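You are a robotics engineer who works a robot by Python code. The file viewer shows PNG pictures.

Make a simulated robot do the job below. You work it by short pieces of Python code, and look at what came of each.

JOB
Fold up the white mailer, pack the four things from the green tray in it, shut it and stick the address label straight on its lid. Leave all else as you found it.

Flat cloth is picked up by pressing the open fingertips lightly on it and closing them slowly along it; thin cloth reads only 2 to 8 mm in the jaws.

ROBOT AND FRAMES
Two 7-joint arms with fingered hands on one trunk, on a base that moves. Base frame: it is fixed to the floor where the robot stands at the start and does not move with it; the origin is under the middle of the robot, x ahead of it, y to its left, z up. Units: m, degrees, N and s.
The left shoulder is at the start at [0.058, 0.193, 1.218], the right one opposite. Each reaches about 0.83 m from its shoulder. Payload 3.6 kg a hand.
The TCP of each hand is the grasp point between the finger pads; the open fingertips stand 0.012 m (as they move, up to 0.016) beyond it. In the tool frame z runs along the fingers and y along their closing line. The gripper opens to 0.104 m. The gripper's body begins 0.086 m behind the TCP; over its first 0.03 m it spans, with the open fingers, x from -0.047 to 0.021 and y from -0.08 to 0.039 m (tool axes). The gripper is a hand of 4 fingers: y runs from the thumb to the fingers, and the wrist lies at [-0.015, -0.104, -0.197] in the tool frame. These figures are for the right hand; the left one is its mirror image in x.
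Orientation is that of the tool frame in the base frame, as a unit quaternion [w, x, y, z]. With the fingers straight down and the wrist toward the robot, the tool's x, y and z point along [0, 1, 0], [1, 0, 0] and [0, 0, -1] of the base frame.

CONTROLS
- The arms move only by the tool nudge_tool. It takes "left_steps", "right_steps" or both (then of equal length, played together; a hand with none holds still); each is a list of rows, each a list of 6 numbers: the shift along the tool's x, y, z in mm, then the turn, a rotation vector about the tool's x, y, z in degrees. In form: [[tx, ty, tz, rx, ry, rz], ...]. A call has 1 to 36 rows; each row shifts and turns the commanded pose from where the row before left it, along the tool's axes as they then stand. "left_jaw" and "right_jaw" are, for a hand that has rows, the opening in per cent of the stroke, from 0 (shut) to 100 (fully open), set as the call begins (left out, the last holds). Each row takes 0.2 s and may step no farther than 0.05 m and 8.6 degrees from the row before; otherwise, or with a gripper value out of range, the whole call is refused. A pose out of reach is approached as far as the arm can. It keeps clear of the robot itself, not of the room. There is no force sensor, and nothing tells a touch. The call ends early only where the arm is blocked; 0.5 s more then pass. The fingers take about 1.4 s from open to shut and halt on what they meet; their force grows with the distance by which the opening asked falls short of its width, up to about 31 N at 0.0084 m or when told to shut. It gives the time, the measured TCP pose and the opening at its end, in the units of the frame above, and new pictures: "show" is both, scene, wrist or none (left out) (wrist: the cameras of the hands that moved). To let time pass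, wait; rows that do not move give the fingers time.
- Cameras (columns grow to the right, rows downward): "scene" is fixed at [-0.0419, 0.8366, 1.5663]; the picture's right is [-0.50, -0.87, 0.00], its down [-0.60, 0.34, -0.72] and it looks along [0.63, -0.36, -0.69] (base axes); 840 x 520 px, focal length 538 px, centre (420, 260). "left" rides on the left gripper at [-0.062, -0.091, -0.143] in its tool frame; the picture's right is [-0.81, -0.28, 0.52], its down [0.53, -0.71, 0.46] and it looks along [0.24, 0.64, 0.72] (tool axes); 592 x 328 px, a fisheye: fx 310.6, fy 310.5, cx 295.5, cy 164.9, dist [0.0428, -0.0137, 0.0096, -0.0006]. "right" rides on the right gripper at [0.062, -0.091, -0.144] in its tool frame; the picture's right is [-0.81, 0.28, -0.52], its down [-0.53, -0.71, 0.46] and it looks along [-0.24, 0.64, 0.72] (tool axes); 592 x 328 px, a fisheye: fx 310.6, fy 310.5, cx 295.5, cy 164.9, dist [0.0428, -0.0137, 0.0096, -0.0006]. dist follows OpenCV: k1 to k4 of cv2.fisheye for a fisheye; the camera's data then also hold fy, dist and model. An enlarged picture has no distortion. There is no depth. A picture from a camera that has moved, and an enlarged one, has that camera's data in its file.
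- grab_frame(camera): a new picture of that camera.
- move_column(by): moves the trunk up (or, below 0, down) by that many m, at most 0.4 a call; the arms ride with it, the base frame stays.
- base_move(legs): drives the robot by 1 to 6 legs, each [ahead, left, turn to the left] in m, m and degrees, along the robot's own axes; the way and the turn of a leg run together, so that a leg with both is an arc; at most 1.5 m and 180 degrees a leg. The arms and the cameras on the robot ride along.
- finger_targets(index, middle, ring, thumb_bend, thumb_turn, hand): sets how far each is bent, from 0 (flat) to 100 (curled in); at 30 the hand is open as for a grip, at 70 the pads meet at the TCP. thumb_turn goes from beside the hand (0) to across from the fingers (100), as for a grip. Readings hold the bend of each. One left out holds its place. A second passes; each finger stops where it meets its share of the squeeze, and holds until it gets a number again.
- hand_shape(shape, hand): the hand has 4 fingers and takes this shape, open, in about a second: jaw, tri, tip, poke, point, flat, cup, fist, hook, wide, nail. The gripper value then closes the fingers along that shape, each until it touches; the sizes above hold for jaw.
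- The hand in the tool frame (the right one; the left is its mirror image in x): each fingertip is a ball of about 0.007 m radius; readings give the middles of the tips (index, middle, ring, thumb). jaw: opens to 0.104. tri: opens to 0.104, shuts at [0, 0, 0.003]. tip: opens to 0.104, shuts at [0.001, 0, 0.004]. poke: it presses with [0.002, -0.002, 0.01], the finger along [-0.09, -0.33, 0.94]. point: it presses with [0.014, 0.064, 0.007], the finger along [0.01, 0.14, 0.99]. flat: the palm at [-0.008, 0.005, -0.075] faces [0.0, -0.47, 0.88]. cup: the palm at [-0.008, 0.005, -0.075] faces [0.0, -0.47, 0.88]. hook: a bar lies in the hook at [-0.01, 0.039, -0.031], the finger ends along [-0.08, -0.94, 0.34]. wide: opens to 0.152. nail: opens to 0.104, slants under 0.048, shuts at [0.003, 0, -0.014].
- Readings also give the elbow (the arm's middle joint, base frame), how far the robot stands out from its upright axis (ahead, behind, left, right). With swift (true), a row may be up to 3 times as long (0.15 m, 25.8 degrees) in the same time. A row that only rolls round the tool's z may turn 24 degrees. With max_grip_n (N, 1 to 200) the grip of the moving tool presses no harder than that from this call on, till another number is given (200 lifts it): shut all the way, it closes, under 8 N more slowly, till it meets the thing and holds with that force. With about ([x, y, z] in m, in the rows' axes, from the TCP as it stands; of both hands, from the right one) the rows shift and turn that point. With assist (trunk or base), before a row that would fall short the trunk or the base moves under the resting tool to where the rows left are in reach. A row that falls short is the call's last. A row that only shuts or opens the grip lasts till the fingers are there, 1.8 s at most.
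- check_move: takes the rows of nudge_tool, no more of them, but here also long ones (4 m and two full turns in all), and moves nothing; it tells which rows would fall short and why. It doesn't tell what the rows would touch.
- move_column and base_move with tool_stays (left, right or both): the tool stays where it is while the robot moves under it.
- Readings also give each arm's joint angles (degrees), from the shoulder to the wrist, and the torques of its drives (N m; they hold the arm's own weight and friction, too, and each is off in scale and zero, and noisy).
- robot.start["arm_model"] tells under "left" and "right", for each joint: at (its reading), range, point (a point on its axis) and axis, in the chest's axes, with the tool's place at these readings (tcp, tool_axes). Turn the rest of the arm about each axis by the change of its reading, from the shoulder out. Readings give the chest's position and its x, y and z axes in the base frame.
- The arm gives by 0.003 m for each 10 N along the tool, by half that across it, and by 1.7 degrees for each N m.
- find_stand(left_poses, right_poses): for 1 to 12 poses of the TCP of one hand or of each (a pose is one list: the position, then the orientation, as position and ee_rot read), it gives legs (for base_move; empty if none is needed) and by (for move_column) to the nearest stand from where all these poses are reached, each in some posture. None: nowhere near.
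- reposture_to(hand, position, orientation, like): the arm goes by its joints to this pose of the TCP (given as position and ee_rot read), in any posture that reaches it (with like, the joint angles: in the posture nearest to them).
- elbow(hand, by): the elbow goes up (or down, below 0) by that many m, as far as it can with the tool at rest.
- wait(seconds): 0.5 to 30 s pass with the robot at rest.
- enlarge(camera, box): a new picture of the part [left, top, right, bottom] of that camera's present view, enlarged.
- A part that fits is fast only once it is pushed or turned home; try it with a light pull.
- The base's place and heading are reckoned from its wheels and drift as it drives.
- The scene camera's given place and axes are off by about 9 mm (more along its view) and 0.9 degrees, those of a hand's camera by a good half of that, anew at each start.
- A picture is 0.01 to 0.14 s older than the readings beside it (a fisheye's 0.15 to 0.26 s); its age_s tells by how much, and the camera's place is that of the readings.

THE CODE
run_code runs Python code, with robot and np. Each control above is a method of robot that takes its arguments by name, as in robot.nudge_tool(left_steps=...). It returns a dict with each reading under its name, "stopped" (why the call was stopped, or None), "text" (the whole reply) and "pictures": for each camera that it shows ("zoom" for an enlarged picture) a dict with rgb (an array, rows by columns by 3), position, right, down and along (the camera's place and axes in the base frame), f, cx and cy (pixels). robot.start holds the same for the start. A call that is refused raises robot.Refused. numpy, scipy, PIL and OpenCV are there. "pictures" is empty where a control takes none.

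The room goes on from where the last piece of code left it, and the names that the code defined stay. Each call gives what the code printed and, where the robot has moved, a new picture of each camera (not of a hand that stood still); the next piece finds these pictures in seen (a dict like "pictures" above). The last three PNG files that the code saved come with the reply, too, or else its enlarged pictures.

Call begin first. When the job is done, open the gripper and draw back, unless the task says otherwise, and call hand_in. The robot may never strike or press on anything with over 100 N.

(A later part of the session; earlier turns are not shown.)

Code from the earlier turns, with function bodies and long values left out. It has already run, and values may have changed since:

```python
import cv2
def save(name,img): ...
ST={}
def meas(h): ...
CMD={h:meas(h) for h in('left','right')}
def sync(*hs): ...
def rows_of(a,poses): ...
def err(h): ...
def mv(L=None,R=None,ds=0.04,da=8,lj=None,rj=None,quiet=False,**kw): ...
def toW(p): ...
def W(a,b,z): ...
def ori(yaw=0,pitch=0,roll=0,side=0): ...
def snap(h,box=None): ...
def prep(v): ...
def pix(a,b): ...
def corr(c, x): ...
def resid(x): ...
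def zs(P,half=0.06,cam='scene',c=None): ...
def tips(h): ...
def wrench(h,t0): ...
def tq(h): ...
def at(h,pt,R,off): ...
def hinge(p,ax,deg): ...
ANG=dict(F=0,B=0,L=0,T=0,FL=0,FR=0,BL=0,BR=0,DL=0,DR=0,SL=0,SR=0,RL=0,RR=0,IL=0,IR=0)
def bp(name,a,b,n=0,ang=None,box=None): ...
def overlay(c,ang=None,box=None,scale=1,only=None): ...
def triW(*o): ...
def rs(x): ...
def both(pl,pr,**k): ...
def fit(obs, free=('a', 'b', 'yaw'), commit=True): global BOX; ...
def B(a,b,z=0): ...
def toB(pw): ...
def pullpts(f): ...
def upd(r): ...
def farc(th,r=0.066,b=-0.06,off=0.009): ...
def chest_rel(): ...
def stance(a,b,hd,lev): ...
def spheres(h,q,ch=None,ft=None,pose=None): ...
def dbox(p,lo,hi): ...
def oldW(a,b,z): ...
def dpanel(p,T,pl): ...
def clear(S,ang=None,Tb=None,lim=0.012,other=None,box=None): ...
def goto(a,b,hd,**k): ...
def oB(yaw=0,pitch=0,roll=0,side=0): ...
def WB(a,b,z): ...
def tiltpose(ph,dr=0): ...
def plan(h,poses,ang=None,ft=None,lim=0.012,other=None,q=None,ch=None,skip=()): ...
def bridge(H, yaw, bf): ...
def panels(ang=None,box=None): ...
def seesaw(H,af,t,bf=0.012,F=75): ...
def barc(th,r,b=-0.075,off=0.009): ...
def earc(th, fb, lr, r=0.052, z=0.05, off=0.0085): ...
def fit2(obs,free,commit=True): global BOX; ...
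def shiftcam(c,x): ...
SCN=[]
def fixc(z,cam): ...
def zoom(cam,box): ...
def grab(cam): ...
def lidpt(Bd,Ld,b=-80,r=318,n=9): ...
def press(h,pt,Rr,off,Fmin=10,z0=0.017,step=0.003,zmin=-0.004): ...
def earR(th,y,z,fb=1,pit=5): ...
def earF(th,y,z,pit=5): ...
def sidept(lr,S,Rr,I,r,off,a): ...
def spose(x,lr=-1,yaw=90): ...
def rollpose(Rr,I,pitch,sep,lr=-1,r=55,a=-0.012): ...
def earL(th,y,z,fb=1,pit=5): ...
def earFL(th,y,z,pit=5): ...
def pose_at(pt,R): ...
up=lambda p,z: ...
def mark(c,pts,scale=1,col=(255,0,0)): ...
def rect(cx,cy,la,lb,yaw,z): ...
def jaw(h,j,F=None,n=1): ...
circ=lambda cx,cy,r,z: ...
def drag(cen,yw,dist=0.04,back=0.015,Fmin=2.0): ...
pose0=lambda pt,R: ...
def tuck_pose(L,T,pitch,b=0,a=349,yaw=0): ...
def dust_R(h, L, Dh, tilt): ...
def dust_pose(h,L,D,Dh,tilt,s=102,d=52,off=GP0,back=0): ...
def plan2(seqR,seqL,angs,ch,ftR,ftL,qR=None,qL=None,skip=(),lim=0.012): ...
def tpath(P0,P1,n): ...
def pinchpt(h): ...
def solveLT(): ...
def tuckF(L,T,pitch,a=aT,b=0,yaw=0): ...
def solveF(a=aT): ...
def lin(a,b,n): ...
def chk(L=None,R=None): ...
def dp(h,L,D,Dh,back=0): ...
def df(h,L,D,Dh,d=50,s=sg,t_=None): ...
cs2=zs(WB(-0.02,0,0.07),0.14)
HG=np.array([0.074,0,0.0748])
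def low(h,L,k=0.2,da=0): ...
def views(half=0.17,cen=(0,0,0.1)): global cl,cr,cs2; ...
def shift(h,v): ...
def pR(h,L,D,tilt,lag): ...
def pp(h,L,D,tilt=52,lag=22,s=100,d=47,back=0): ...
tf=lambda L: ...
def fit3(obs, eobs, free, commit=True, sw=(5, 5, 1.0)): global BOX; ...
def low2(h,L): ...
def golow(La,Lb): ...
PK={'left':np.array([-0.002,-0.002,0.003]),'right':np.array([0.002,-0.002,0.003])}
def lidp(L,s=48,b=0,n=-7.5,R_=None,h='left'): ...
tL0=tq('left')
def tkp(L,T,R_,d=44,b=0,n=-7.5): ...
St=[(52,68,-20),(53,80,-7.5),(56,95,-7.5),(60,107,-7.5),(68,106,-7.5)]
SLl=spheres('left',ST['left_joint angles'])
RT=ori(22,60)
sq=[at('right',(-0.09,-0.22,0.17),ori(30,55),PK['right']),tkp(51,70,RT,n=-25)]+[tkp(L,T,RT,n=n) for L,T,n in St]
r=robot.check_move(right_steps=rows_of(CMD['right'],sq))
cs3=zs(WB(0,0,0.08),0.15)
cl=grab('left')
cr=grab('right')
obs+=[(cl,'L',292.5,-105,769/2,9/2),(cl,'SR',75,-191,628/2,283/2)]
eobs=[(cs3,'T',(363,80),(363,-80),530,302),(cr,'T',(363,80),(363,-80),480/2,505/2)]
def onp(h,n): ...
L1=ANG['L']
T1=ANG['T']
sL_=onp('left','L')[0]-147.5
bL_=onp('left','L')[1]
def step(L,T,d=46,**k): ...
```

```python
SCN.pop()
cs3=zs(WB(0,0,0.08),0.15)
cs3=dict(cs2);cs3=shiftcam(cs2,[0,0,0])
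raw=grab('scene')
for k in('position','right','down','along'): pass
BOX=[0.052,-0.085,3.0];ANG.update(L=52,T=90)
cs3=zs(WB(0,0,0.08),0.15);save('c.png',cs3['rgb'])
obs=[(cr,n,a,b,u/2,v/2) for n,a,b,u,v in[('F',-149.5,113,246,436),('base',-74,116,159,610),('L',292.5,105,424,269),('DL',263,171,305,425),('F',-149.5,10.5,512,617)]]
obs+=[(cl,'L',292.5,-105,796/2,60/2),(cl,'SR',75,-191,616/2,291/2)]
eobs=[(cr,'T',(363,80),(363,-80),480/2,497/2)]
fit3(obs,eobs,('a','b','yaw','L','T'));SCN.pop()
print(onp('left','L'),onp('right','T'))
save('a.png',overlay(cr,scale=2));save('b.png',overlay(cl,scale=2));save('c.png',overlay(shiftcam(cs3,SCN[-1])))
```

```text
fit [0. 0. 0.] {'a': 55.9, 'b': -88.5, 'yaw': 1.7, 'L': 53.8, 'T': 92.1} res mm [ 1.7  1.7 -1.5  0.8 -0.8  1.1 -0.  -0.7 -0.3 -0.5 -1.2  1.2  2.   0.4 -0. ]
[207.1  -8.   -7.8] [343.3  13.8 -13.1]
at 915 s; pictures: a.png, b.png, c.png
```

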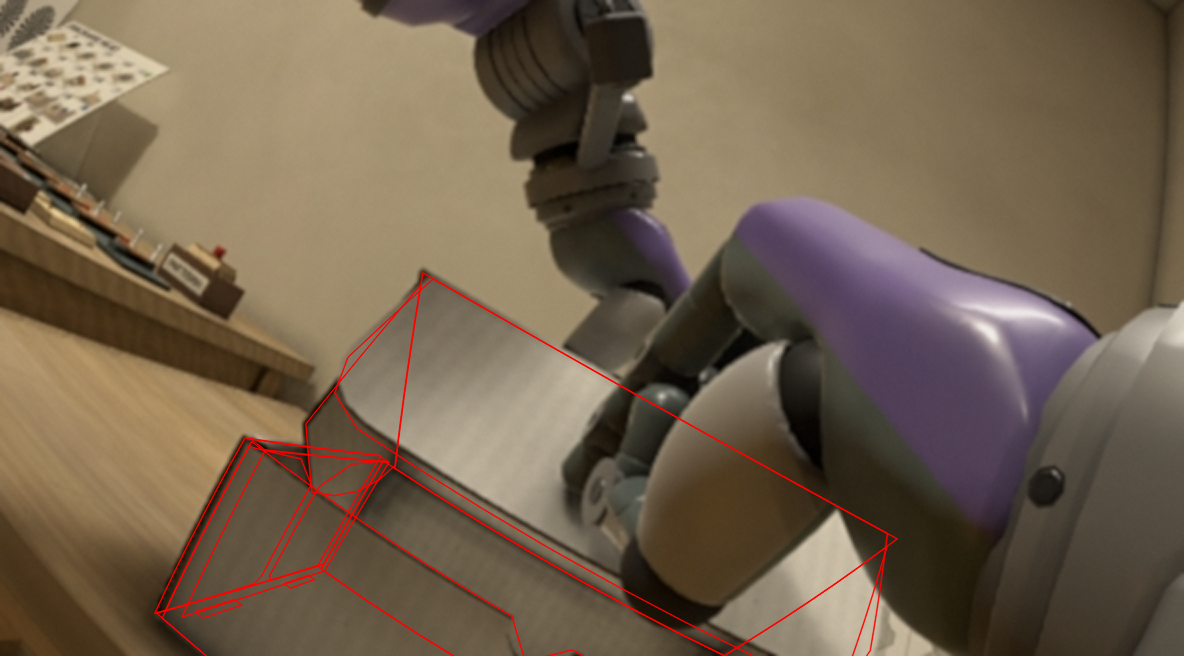

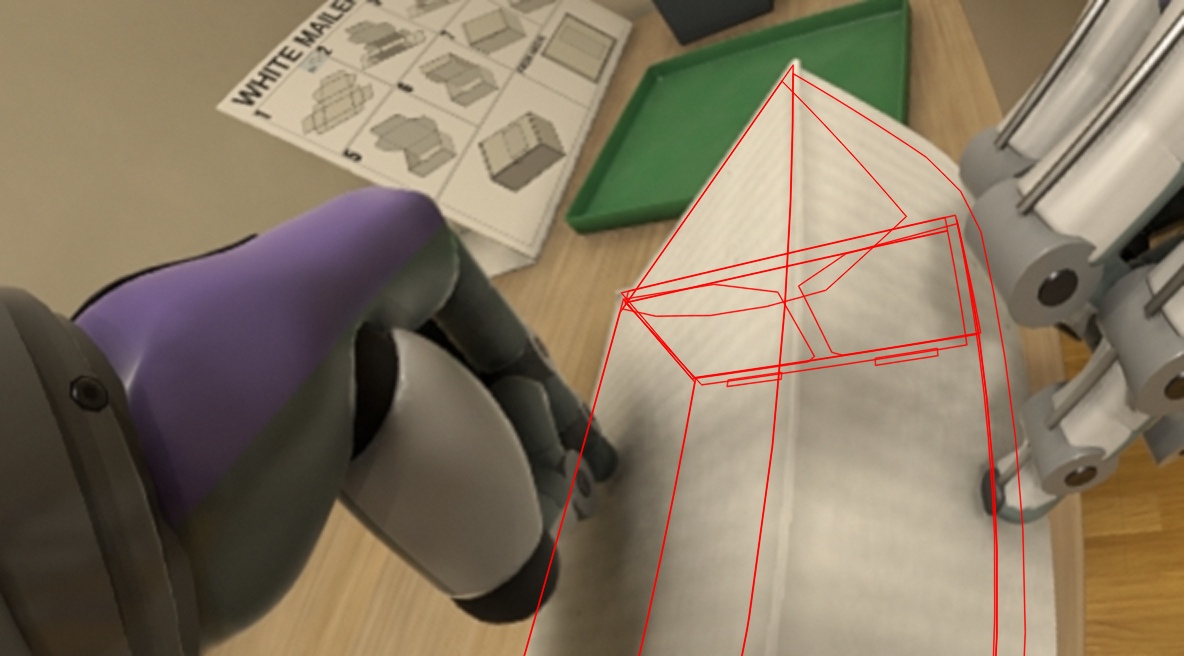

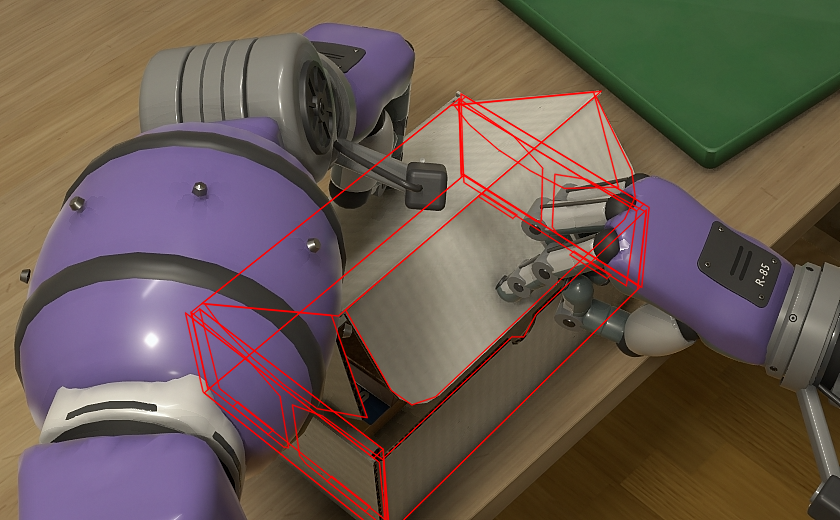

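```python
ANG.update(L=53.6,T=91)
def cmdtip(h): return toW(CMD[h][0]+CMD[h][1]@PK[h])
def anchor():
    global cL,cT
    P=panels();cL=P['L'][0][:3,:3].T@(cmdtip('left')-P['L'][0][:3,3])*1000;cT=P['T'][0][:3,:3].T@(cmdtip('right')-P['T'][0][:3,3])*1000;print('anchor',np.round(cL,1),np.round(cT,1))
def step(L,T,left=True,right=True,n=3):
    La,Ta=ANG['L'],ANG['T'];pl=[];pr=[]
    for i in range(1,n+1):
        A={'L':La+(L-La)*i/n,'T':Ta+(T-Ta)*i/n}
        pl.append(at('left',bp('L',*cL,A),CMD['left'][1],PK['left']));pr.append(at('right',bp('T',*cT,A),CMD['right'][1],PK['right']))
    mv(L=pl if left else None,R=pr if right else None,ds=0.003,quiet=True)
    ANG.update(L=L,T=T);print((L,T),'left',onp('left','L'),np.round(err('left')[0],1),'right',onp('right','T'),np.round(err('right')[0],1))
anchor();cL[1]+=4;cT[1]-=5;cT[0]-=3
step(54.5,99);cL[1]+=3;cT[1]-=4
step(55.5,107)
views(0.15,(0,0,0.08))
```

```text
anchor [207.4  -3.7  -4.1] [342.1  12.4 -10.8]
(54.5, 99) left [205.3  -3.1  -7.5] [ 1.5 -0.5  1.6] right [340.1   7.  -12.2] [-2.7 -0.1 -1.1]
(55.5, 107) left [208.5   2.2  -4.5] [ 0.6 -0.5  0.9] right [342.9   4.6 -14.6] [-2.8  1.  -0.2]
at 918 s; pictures: scene, right, left, c.png, a.png, b.png
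```

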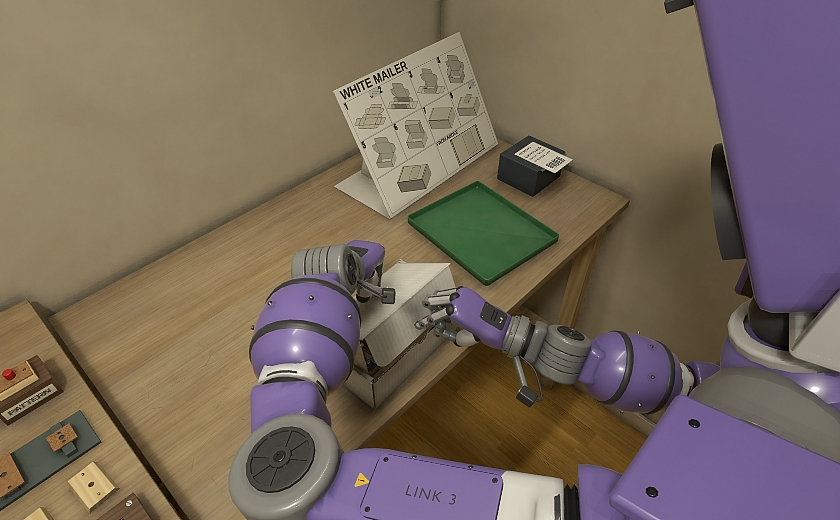

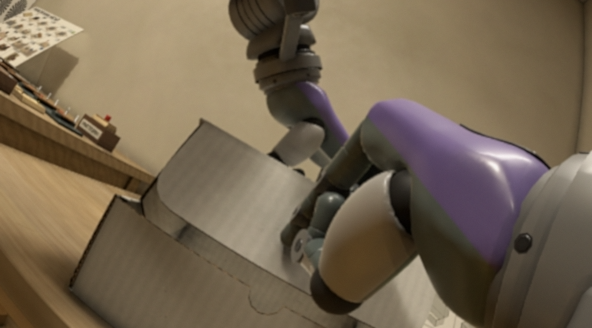

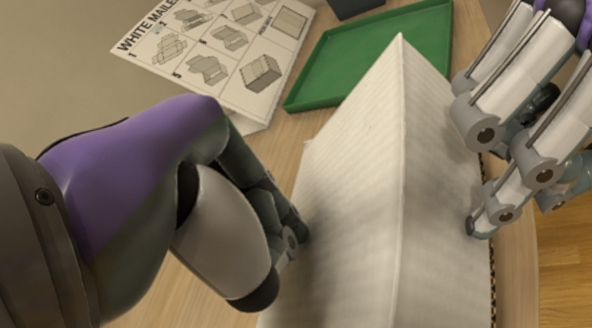

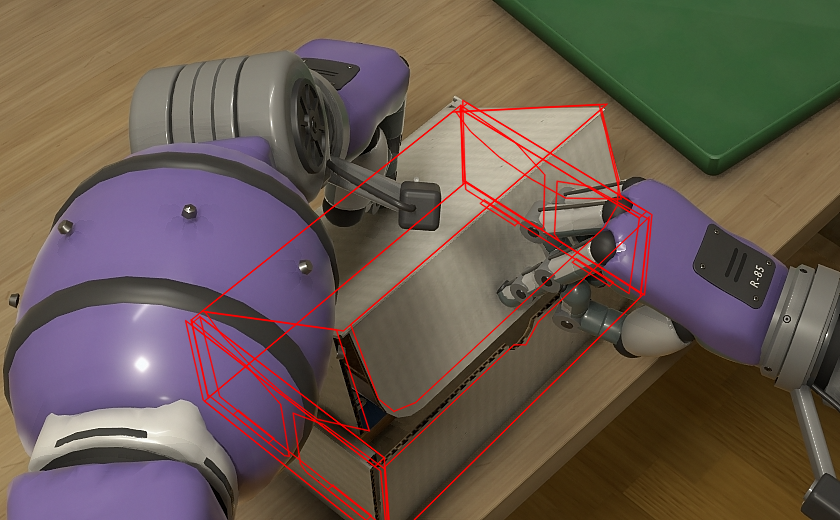

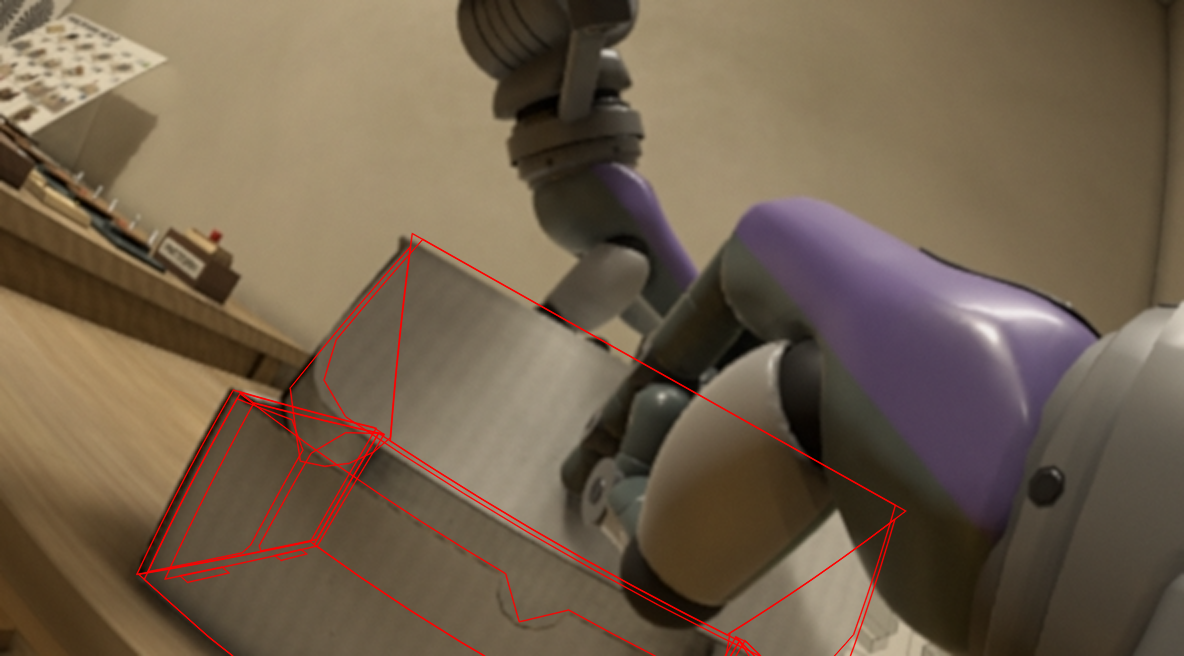

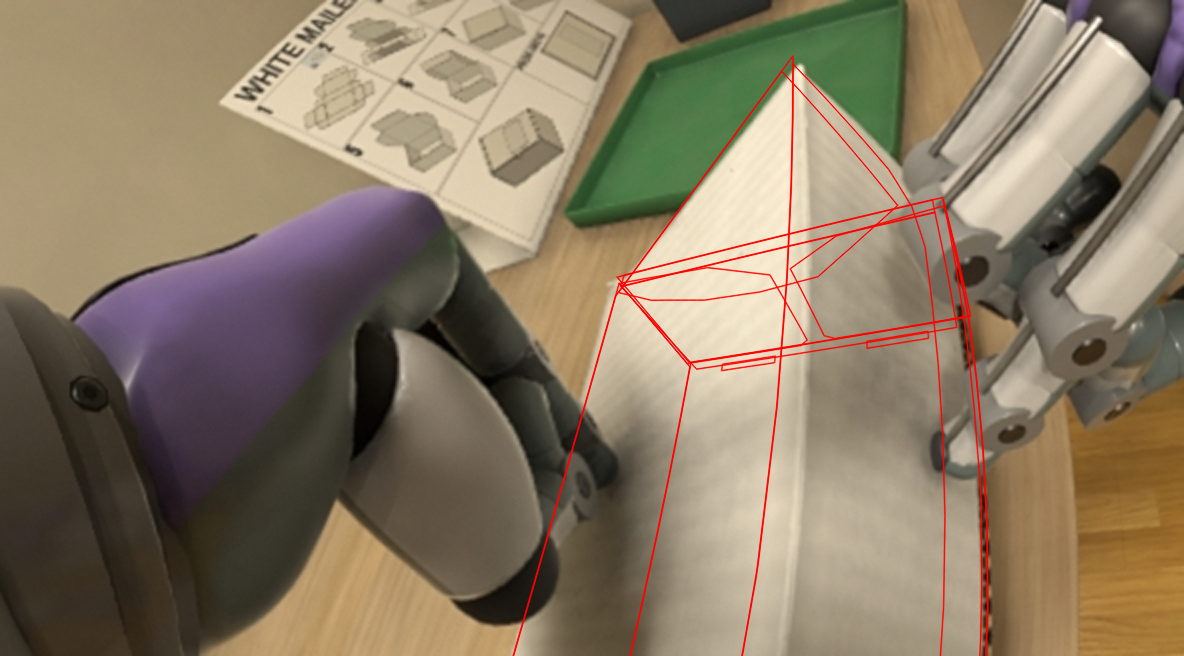

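```python
cs3=zs(WB(-0.06,0.03,0.09),0.09);zl=zoom('left',[330,20,592,328]);zr=zoom('right',[50,90,330,328])
save('c.png',cs3['rgb']);save('b.png',zl['rgb']);save('a.png',zr['rgb'])
```

```text
at 918 s; pictures: c.png, b.png, a.png
```

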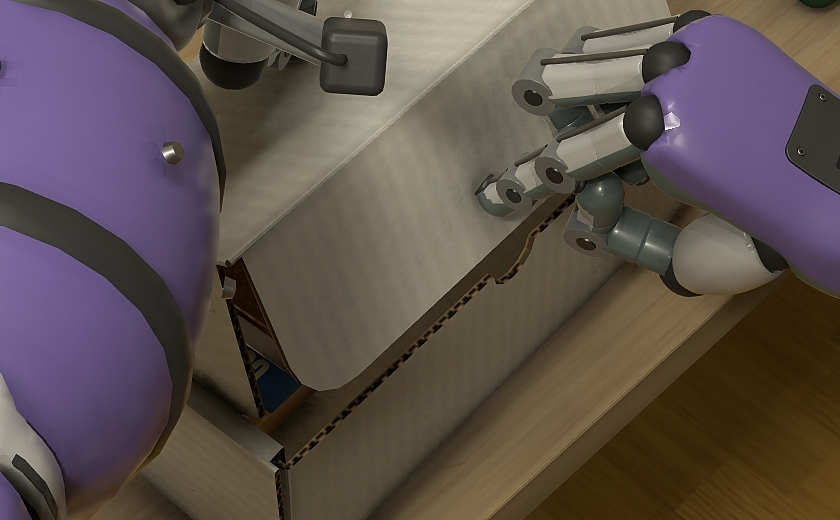

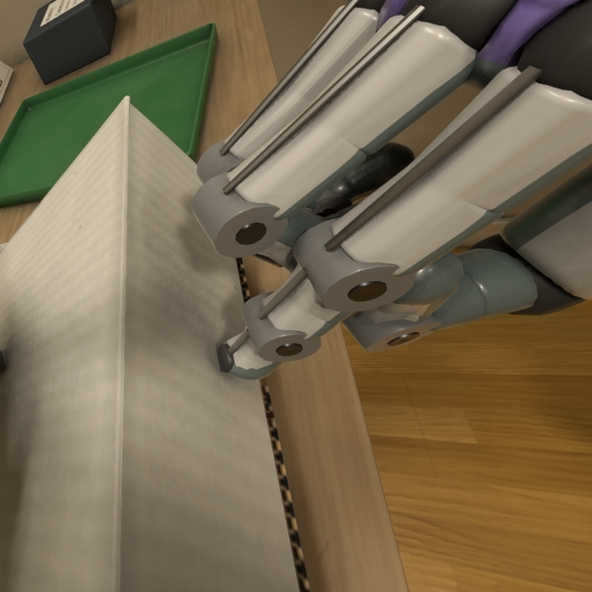

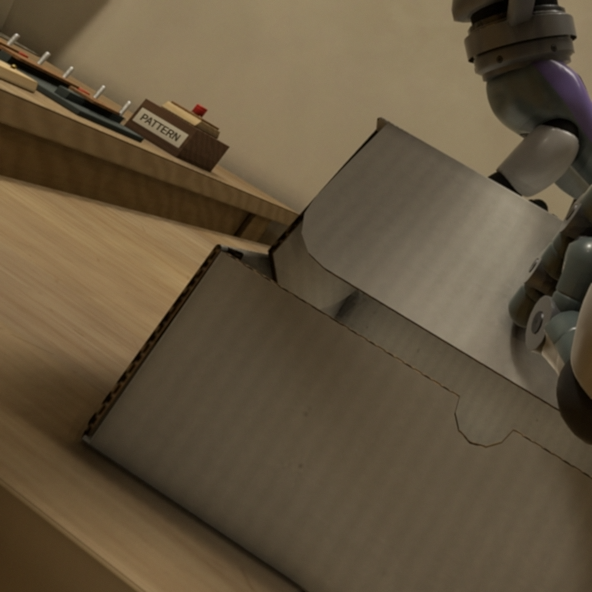

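```python
obs=[(cs3,'F',-149.5,113,287,465),(cs3,'F',-149.5,10.5,488,279),(cs3,'L',292.5,105,222,263),(cs3,'DL',263,171,261,417),(zl,'L',292.5,-105,127,98),(zr,'L',292.5,105,380,119),(zr,'F',-149.5,113,220,247),(zr,'base',-74,116,84,438),(zr,'F',-149.5,10.5,459,395),(cl,'SR',75,-191,607/2,285/2)]
eobs=[(cs3,'T',(363,80),(363,-80),440,297),(cs3,'T',(363,80),(363,-80),370,362),(zl,'T',(363,80),(363,-80),286,540),(zl,'F',(-149.5,80),(-149.5,-80),295,540),(zr,'T',(363,80),(363,-80),450,346)]
fit3(obs,eobs,('a','b','yaw','L','T','F'))
e=toB(bp('T',363,0));f=toB(bp('F',-149.5,30));print(e,f,'r',np.linalg.norm((e-HG)[[0,2]]),'wall inner',0.074-f[0]-0.00125)
print(onp('left','L'),onp('right','T'))
save('c.png',overlay(shiftcam(cs3,SCN[-1])));save('b.png',overlay(zl));save('a.png',overlay(zr))
```

```text
fit [-1.9 -1.3  0. ] {'a': 57.4, 'b': -87.3, 'yaw': 2.7, 'L': 57.6, 'T': 99.3, 'F': 87.1} res mm [-0.2  1.2  1.  -1.4  0.1  0.  -1.  -0.2 -1.7 -0.1 -0.6 -0.   0.6  0.1 -1.1 -1.3  0.8  0.1  0.8 -1.6 -0.1 -0.2 -0.1  0.  -1. ]
[-0.0761  0.      0.0883] [-0.0778  0.03    0.0774] r 0.15065556622536538 wall inner 0.15050713023832438
[209.6   0.6  -6. ] [339.3   4.9 -10.1]
at 918 s; pictures: c.png, b.png, a.png
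```

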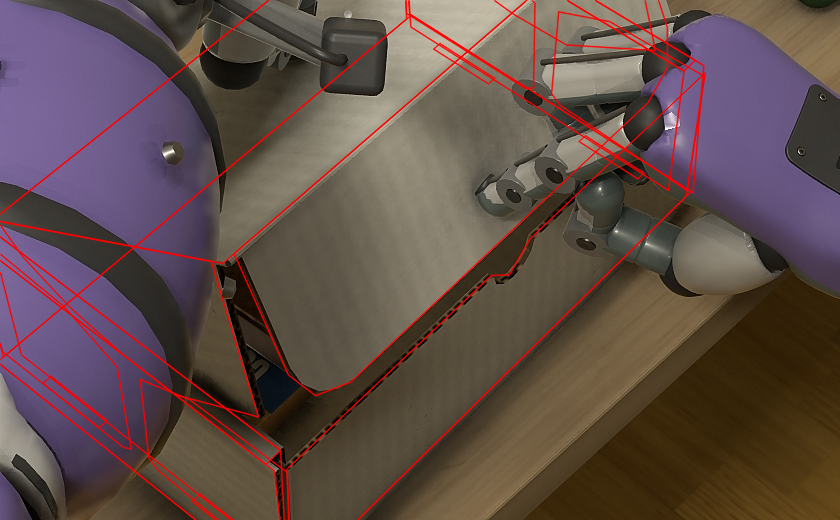

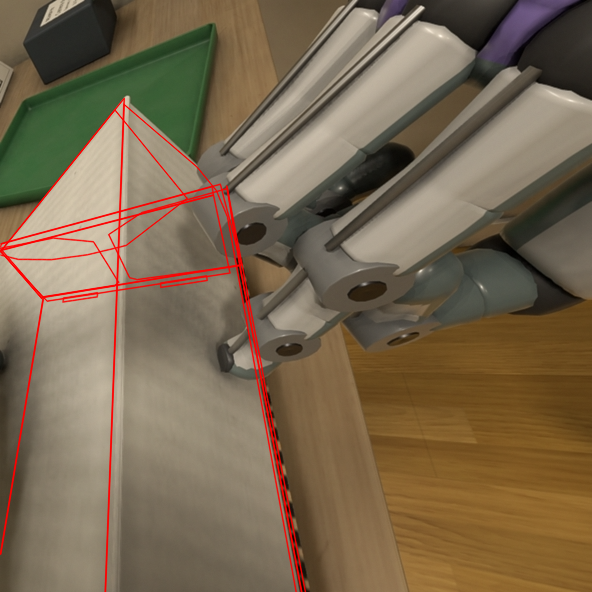

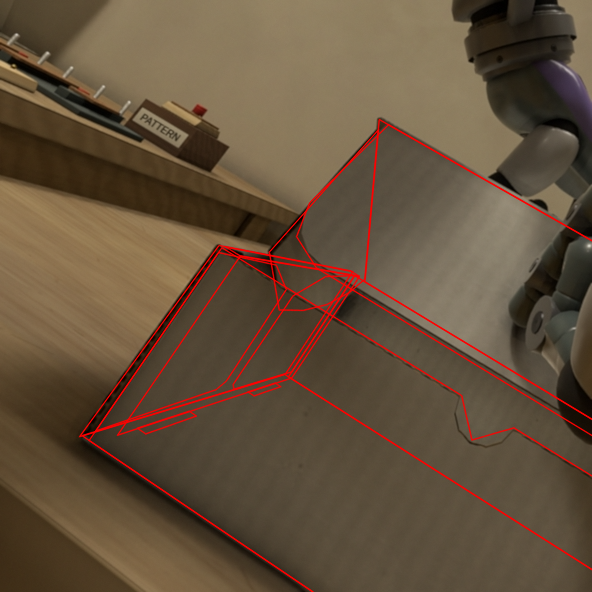

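```python
anchor()
step(57.3,106)
cs3=zs(WB(-0.06,0.03,0.09),0.09);zl=zoom('left',[330,20,592,328]);zr=zoom('right',[50,90,330,328])
save('c.png',overlay(shiftcam(cs3,SCN[-1]),only=('T','F','L')));save('b.png',np.hstack([zl['rgb'],overlay(zl,only=('T','F','L'))]));save('a.png',np.hstack([zr['rgb'],overlay(zr,only=('T','F','L'))]))
```

```text
anchor [208.5   1.7  -5.5] [335.2   3.5  -6.7]
(57.3, 106) left [207.9  -2.7  -8.2] [ 0.7 -0.9  0.9] right [340.1   5.1 -11.3] [-2.   2.2  0.1]
at 919 s; pictures: scene, right, c.png, b.png, a.png
```

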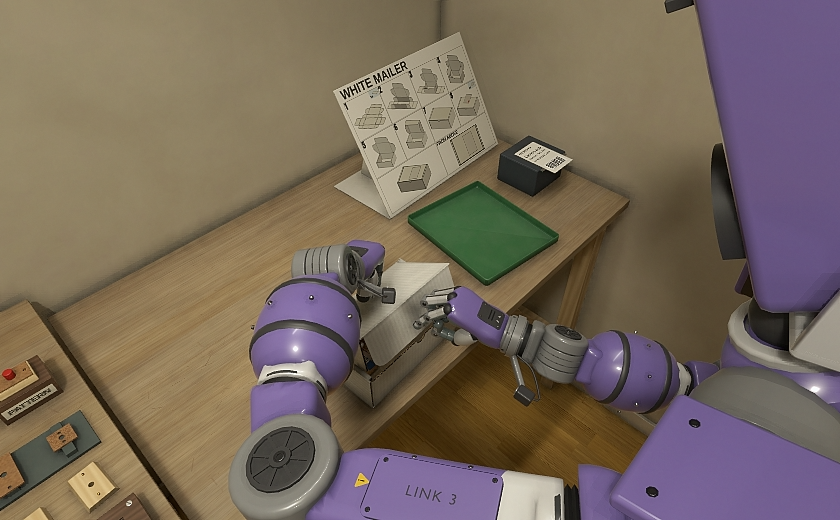

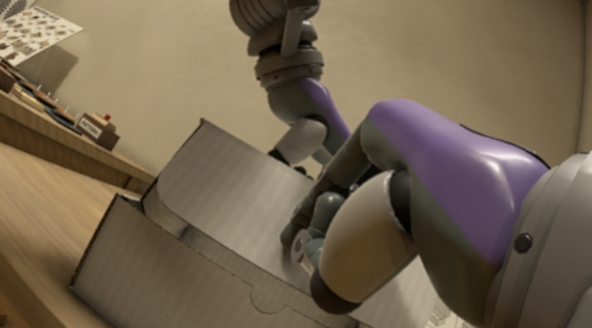

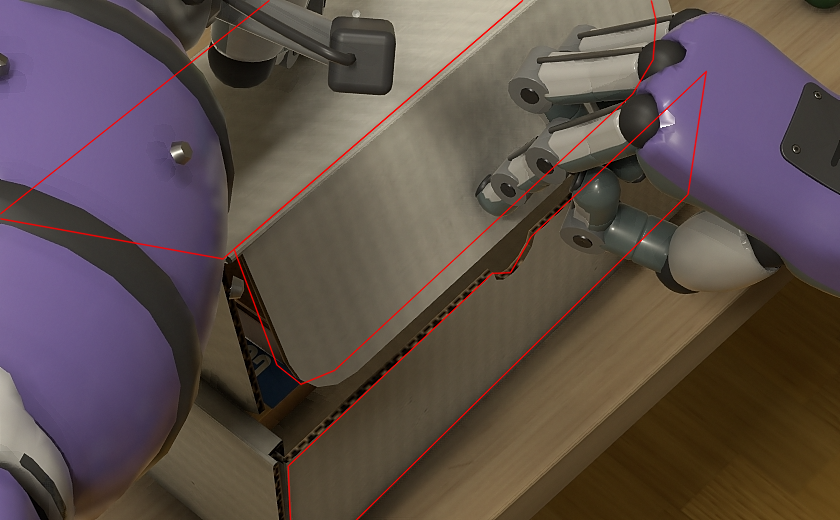

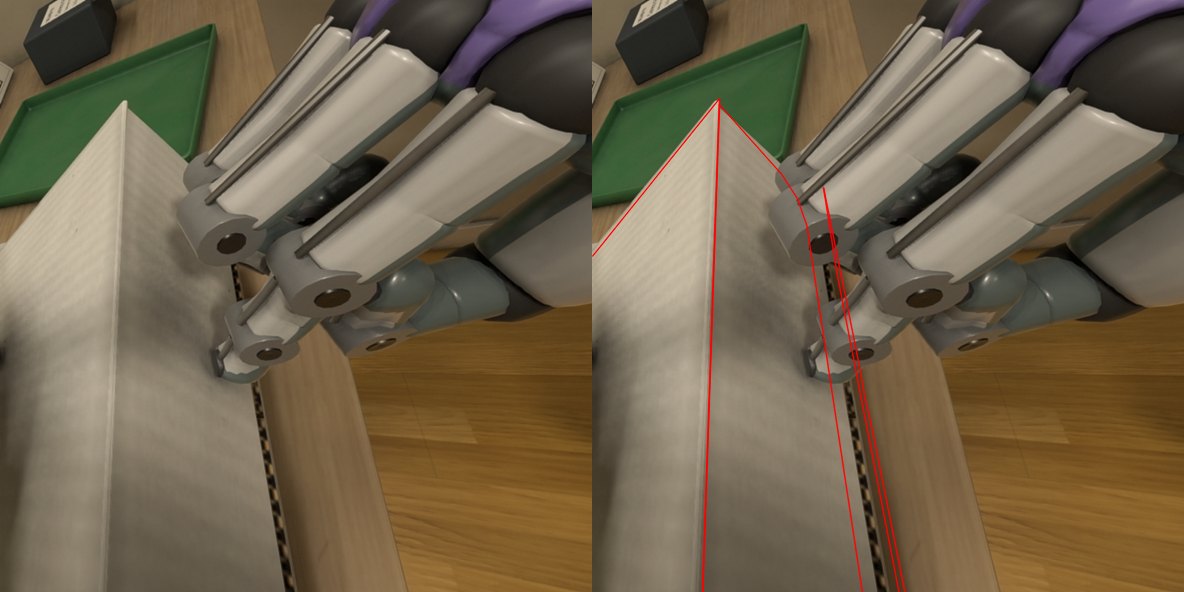

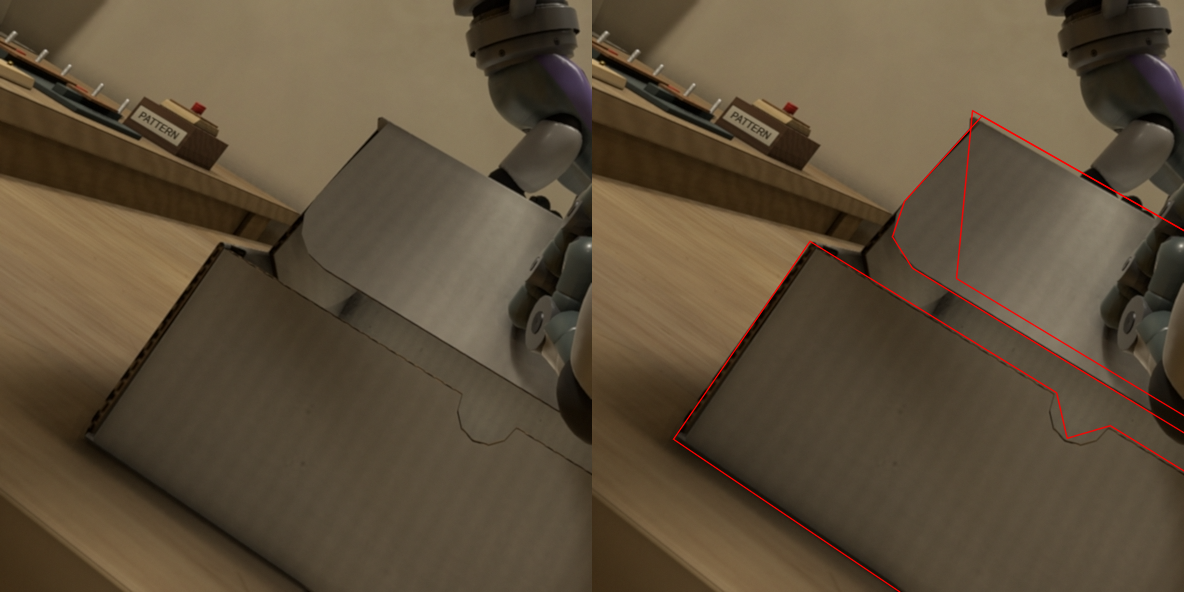

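```python
print(ST['left_fingertips'][0],ST['right_fingertips'][0])
mv(L=[shift('left',(-0.0015,0,-0.001))],R=[shift('right',(0.005,0,0.0005))],ds=0.002,quiet=True)
print(ST['left_fingertips'][0],ST['right_fingertips'][0],[np.round(err(h)[0],1) for h in('left','right')],np.round(wrench('left',tL0),1))
cs3=zs(WB(-0.06,0.03,0.09),0.09);zl=zoom('left',[330,20,592,328]);zr=zoom('right',[50,90,330,328])
save('c.png',cs3['rgb']);save('b.png',np.hstack([zl['rgb'],zr['rgb']]))
```

```text
[-0.0021, 0.0018, 0.0026] [0.0028, -0.0054, 0.0005]
[-0.0023, 0.0005, 0.0027] [0.0041, -0.0061, -0.0007] [array([2.6, 1.3, 1. ]), array([-1.5,  0.8, -0.8])] [ 1.9 -0.4  2.6]
at 920 s; pictures: scene, right, c.png, b.png
```

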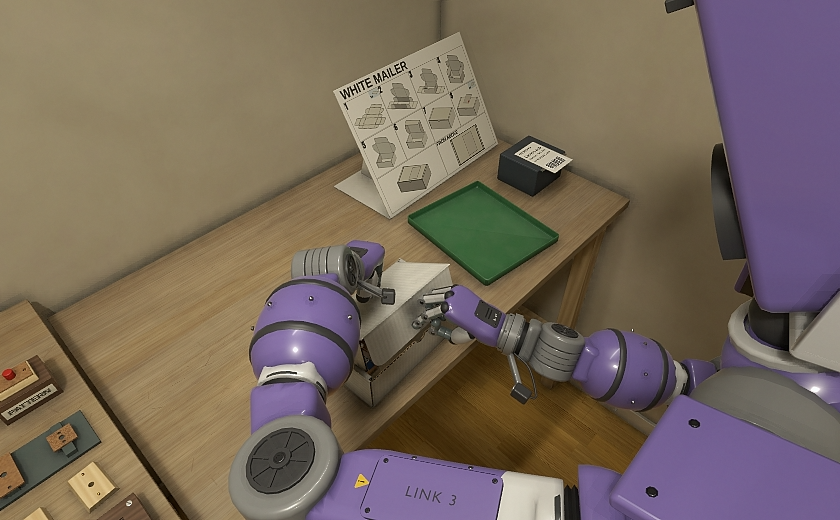

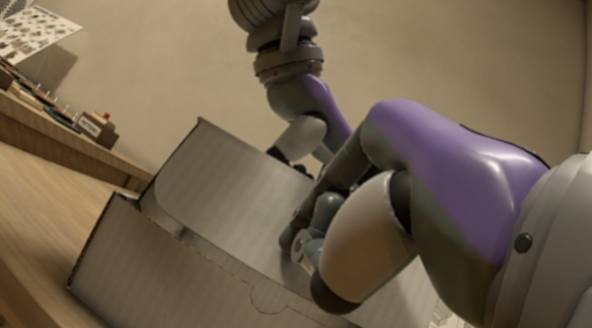

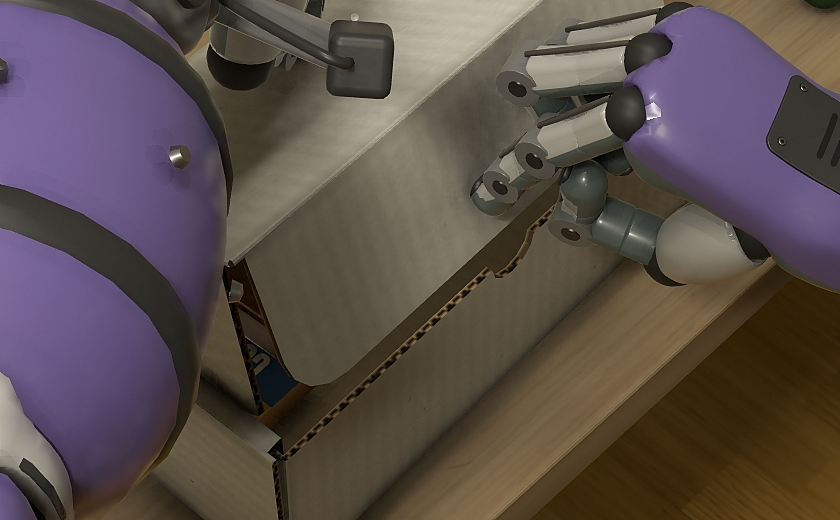

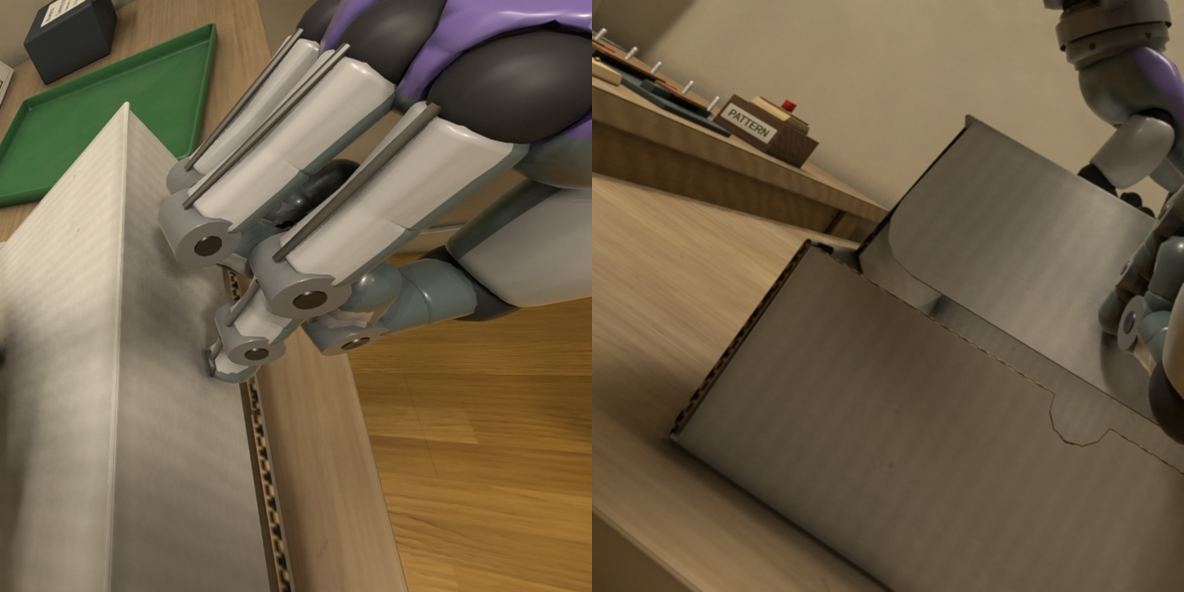

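```python
obs=[(cs3,'F',-149.5,113,287,461),(cs3,'F',-149.5,10.5,487,271),(cs3,'L',292.5,105,226,263),(cs3,'DL',263,171,260,414),(zl,'L',292.5,-105,126,103),(zr,'L',292.5,105,376,116),(zr,'F',-149.5,113,216,241),(zr,'base',-74,116,79,438),(zr,'F',-149.5,10.5,462,393)]
eobs=[(cs3,'T',(363,80),(363,-80),440,287),(zl,'T',(363,80),(363,-80),266,540),(zl,'F',(-149.5,80),(-149.5,-80),280,540),(zr,'T',(363,80),(363,-80),450,346)]
fit3(obs,eobs,('a','b','yaw','L','T','F'))
e=toB(bp('T',363,0));f=toB(bp('F',-149.5,30));print(e,f,'r',np.linalg.norm((e-HG)[[0,2]]),'wall inner',0.074-f[0]-0.00125)
anchor()
if np.linalg.norm((e-HG)[[0,2]])<0.074-f[0]-0.003:
    L1,T1=ANG['L'],ANG['T']
    step(L1+4.5,T1+0.5);step(L1+9,T1+0.5)
cs3=zs(WB(-0.06,0.03,0.09),0.09);zl=zoom('left',[330,20,592,328]);zr=zoom('right',[50,90,330,328])
save('c.png',cs3['rgb']);save('b.png',np.hstack([zl['rgb'],zr['rgb']]))
```

```text
fit [ 2.5  0.2 -0.9] {'a': 62.3, 'b': -88.4, 'yaw': 2.0, 'L': 58.4, 'T': 101.0, 'F': 87.2} res mm [-0.3  0.3  0.8 -0.7 -0.4 -0.2 -0.6 -0.1 -0.7 -0.1  1.3 -1.2  1.8 -0.3 -1.1 -2.6  1.3 -0.2 -0.5 -0.1 -0.8 -1.9]
[-0.0743 -0.      0.0854] [-0.0777  0.03    0.0774] r 0.1486816207686158 wall inner 0.15043608695632202
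anchor [213.3   3.4  -2.5] [332.3   3.8  -3.3]
(np.float64(62.9244095035399), np.float64(101.50660441046617)) left [211.8   1.8  -6.1] [3.2 0.4 1.2] right [340.5   3.  -10.5] [-1.7 -0.5 -1.2]
(np.float64(67.42440950353989), np.float64(101.50660441046617)) left [213.    2.4  -5.6] [0.3 0.7 2.2] right [340.4   4.8 -10.7] [-2.4  0.6 -2.3]
at 924 s; pictures: scene, right, left, c.png, b.png
```

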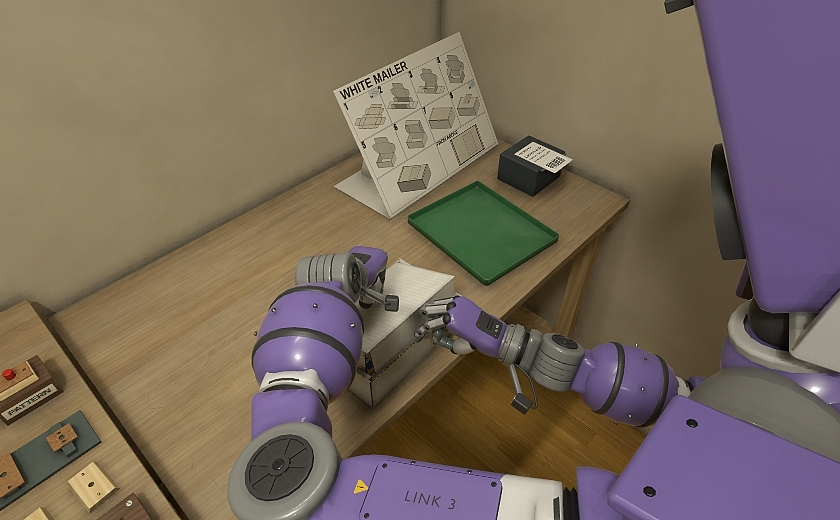

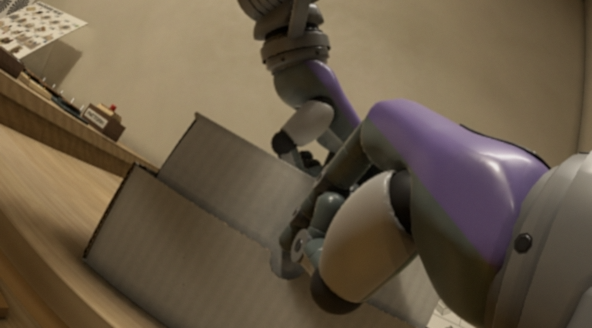

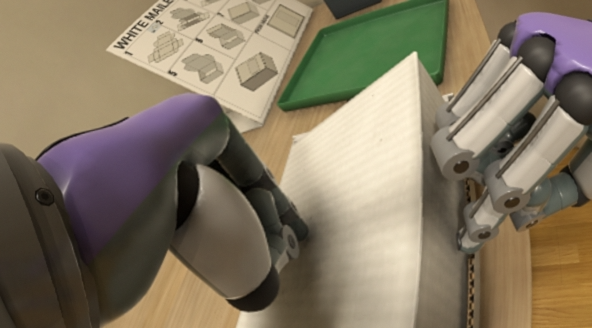

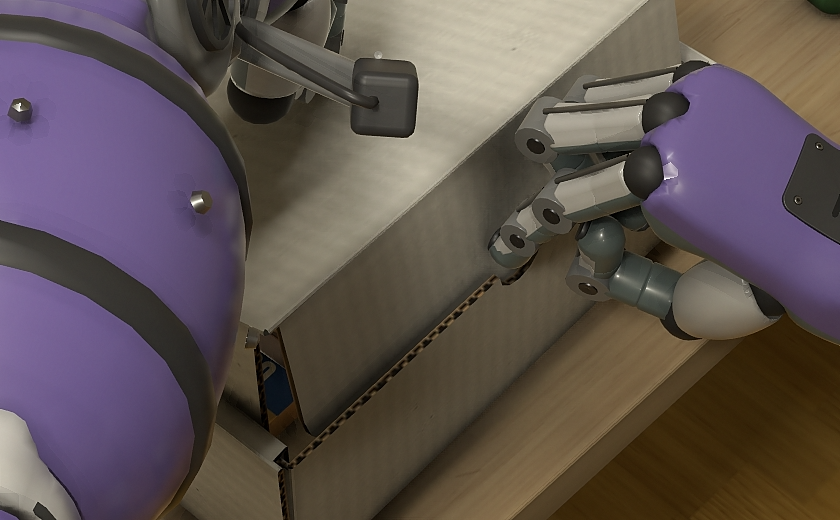

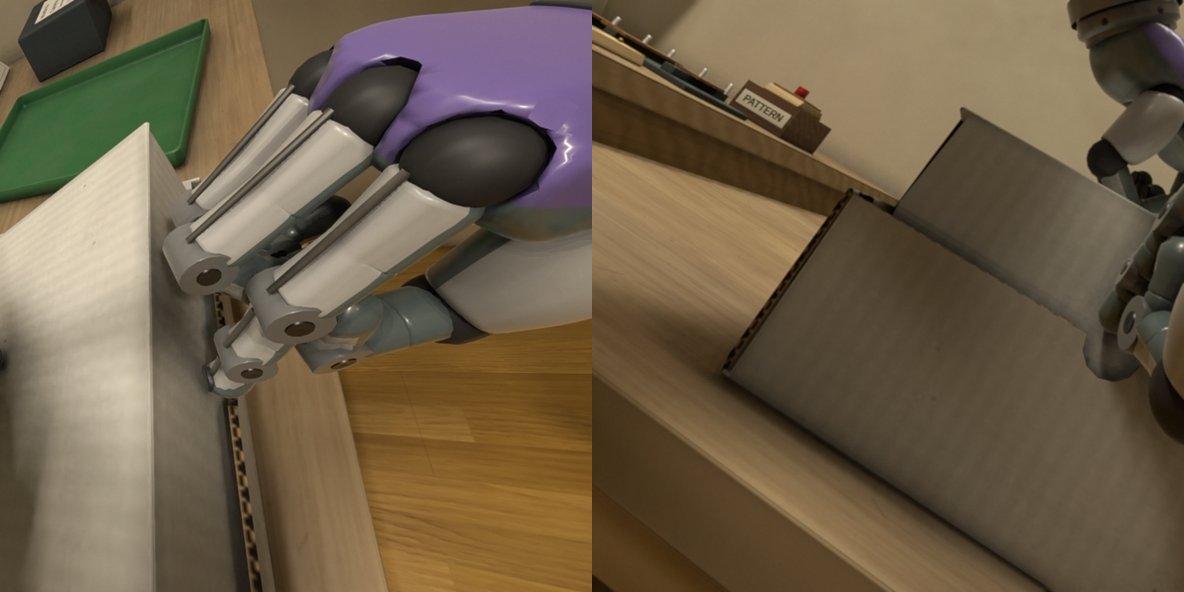

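```python
L1=ANG['L']
pl=[at('left',bp('L',*cL,{'L':L1+d}),CMD['left'][1],PK['left']) for d in(1.5,3,5,6)]
pr=[shift('right',v) for v in((-0.002,0,-0.003),(-0.006,0,-0.004),(-0.014,0,-0.002),(-0.03,0,0.008))]
mv(L=pl,R=pr,ds=0.004);ANG.update(L=L1+5,T=99)
print(onp('left','L'),np.round(wrench('left',tL0),1))
views(0.15,(0,0,0.08))
```

```text
left W [ 0.0773 -0.0854  0.1026] err [ 1.1 -0.2  2.6] [-0.1 -0.1  0.1] w 0.0 J [103.0, 34.0, -86.0, 84.2, 88.6, -37.9, -14.6]
right W [-0.0407 -0.0898  0.1013] err [-0.7  0.3 -0.9] [ 0.   0.2 -0.2] w 0.0 J [15.9, 9.5, -28.8, 117.8, -57.3, -10.3, 58.1]
[212.6   1.3  -5.3] [ 0.5 -0.2  3.8]
at 926 s; pictures: scene, right, left, c.png, a.png, b.png
```

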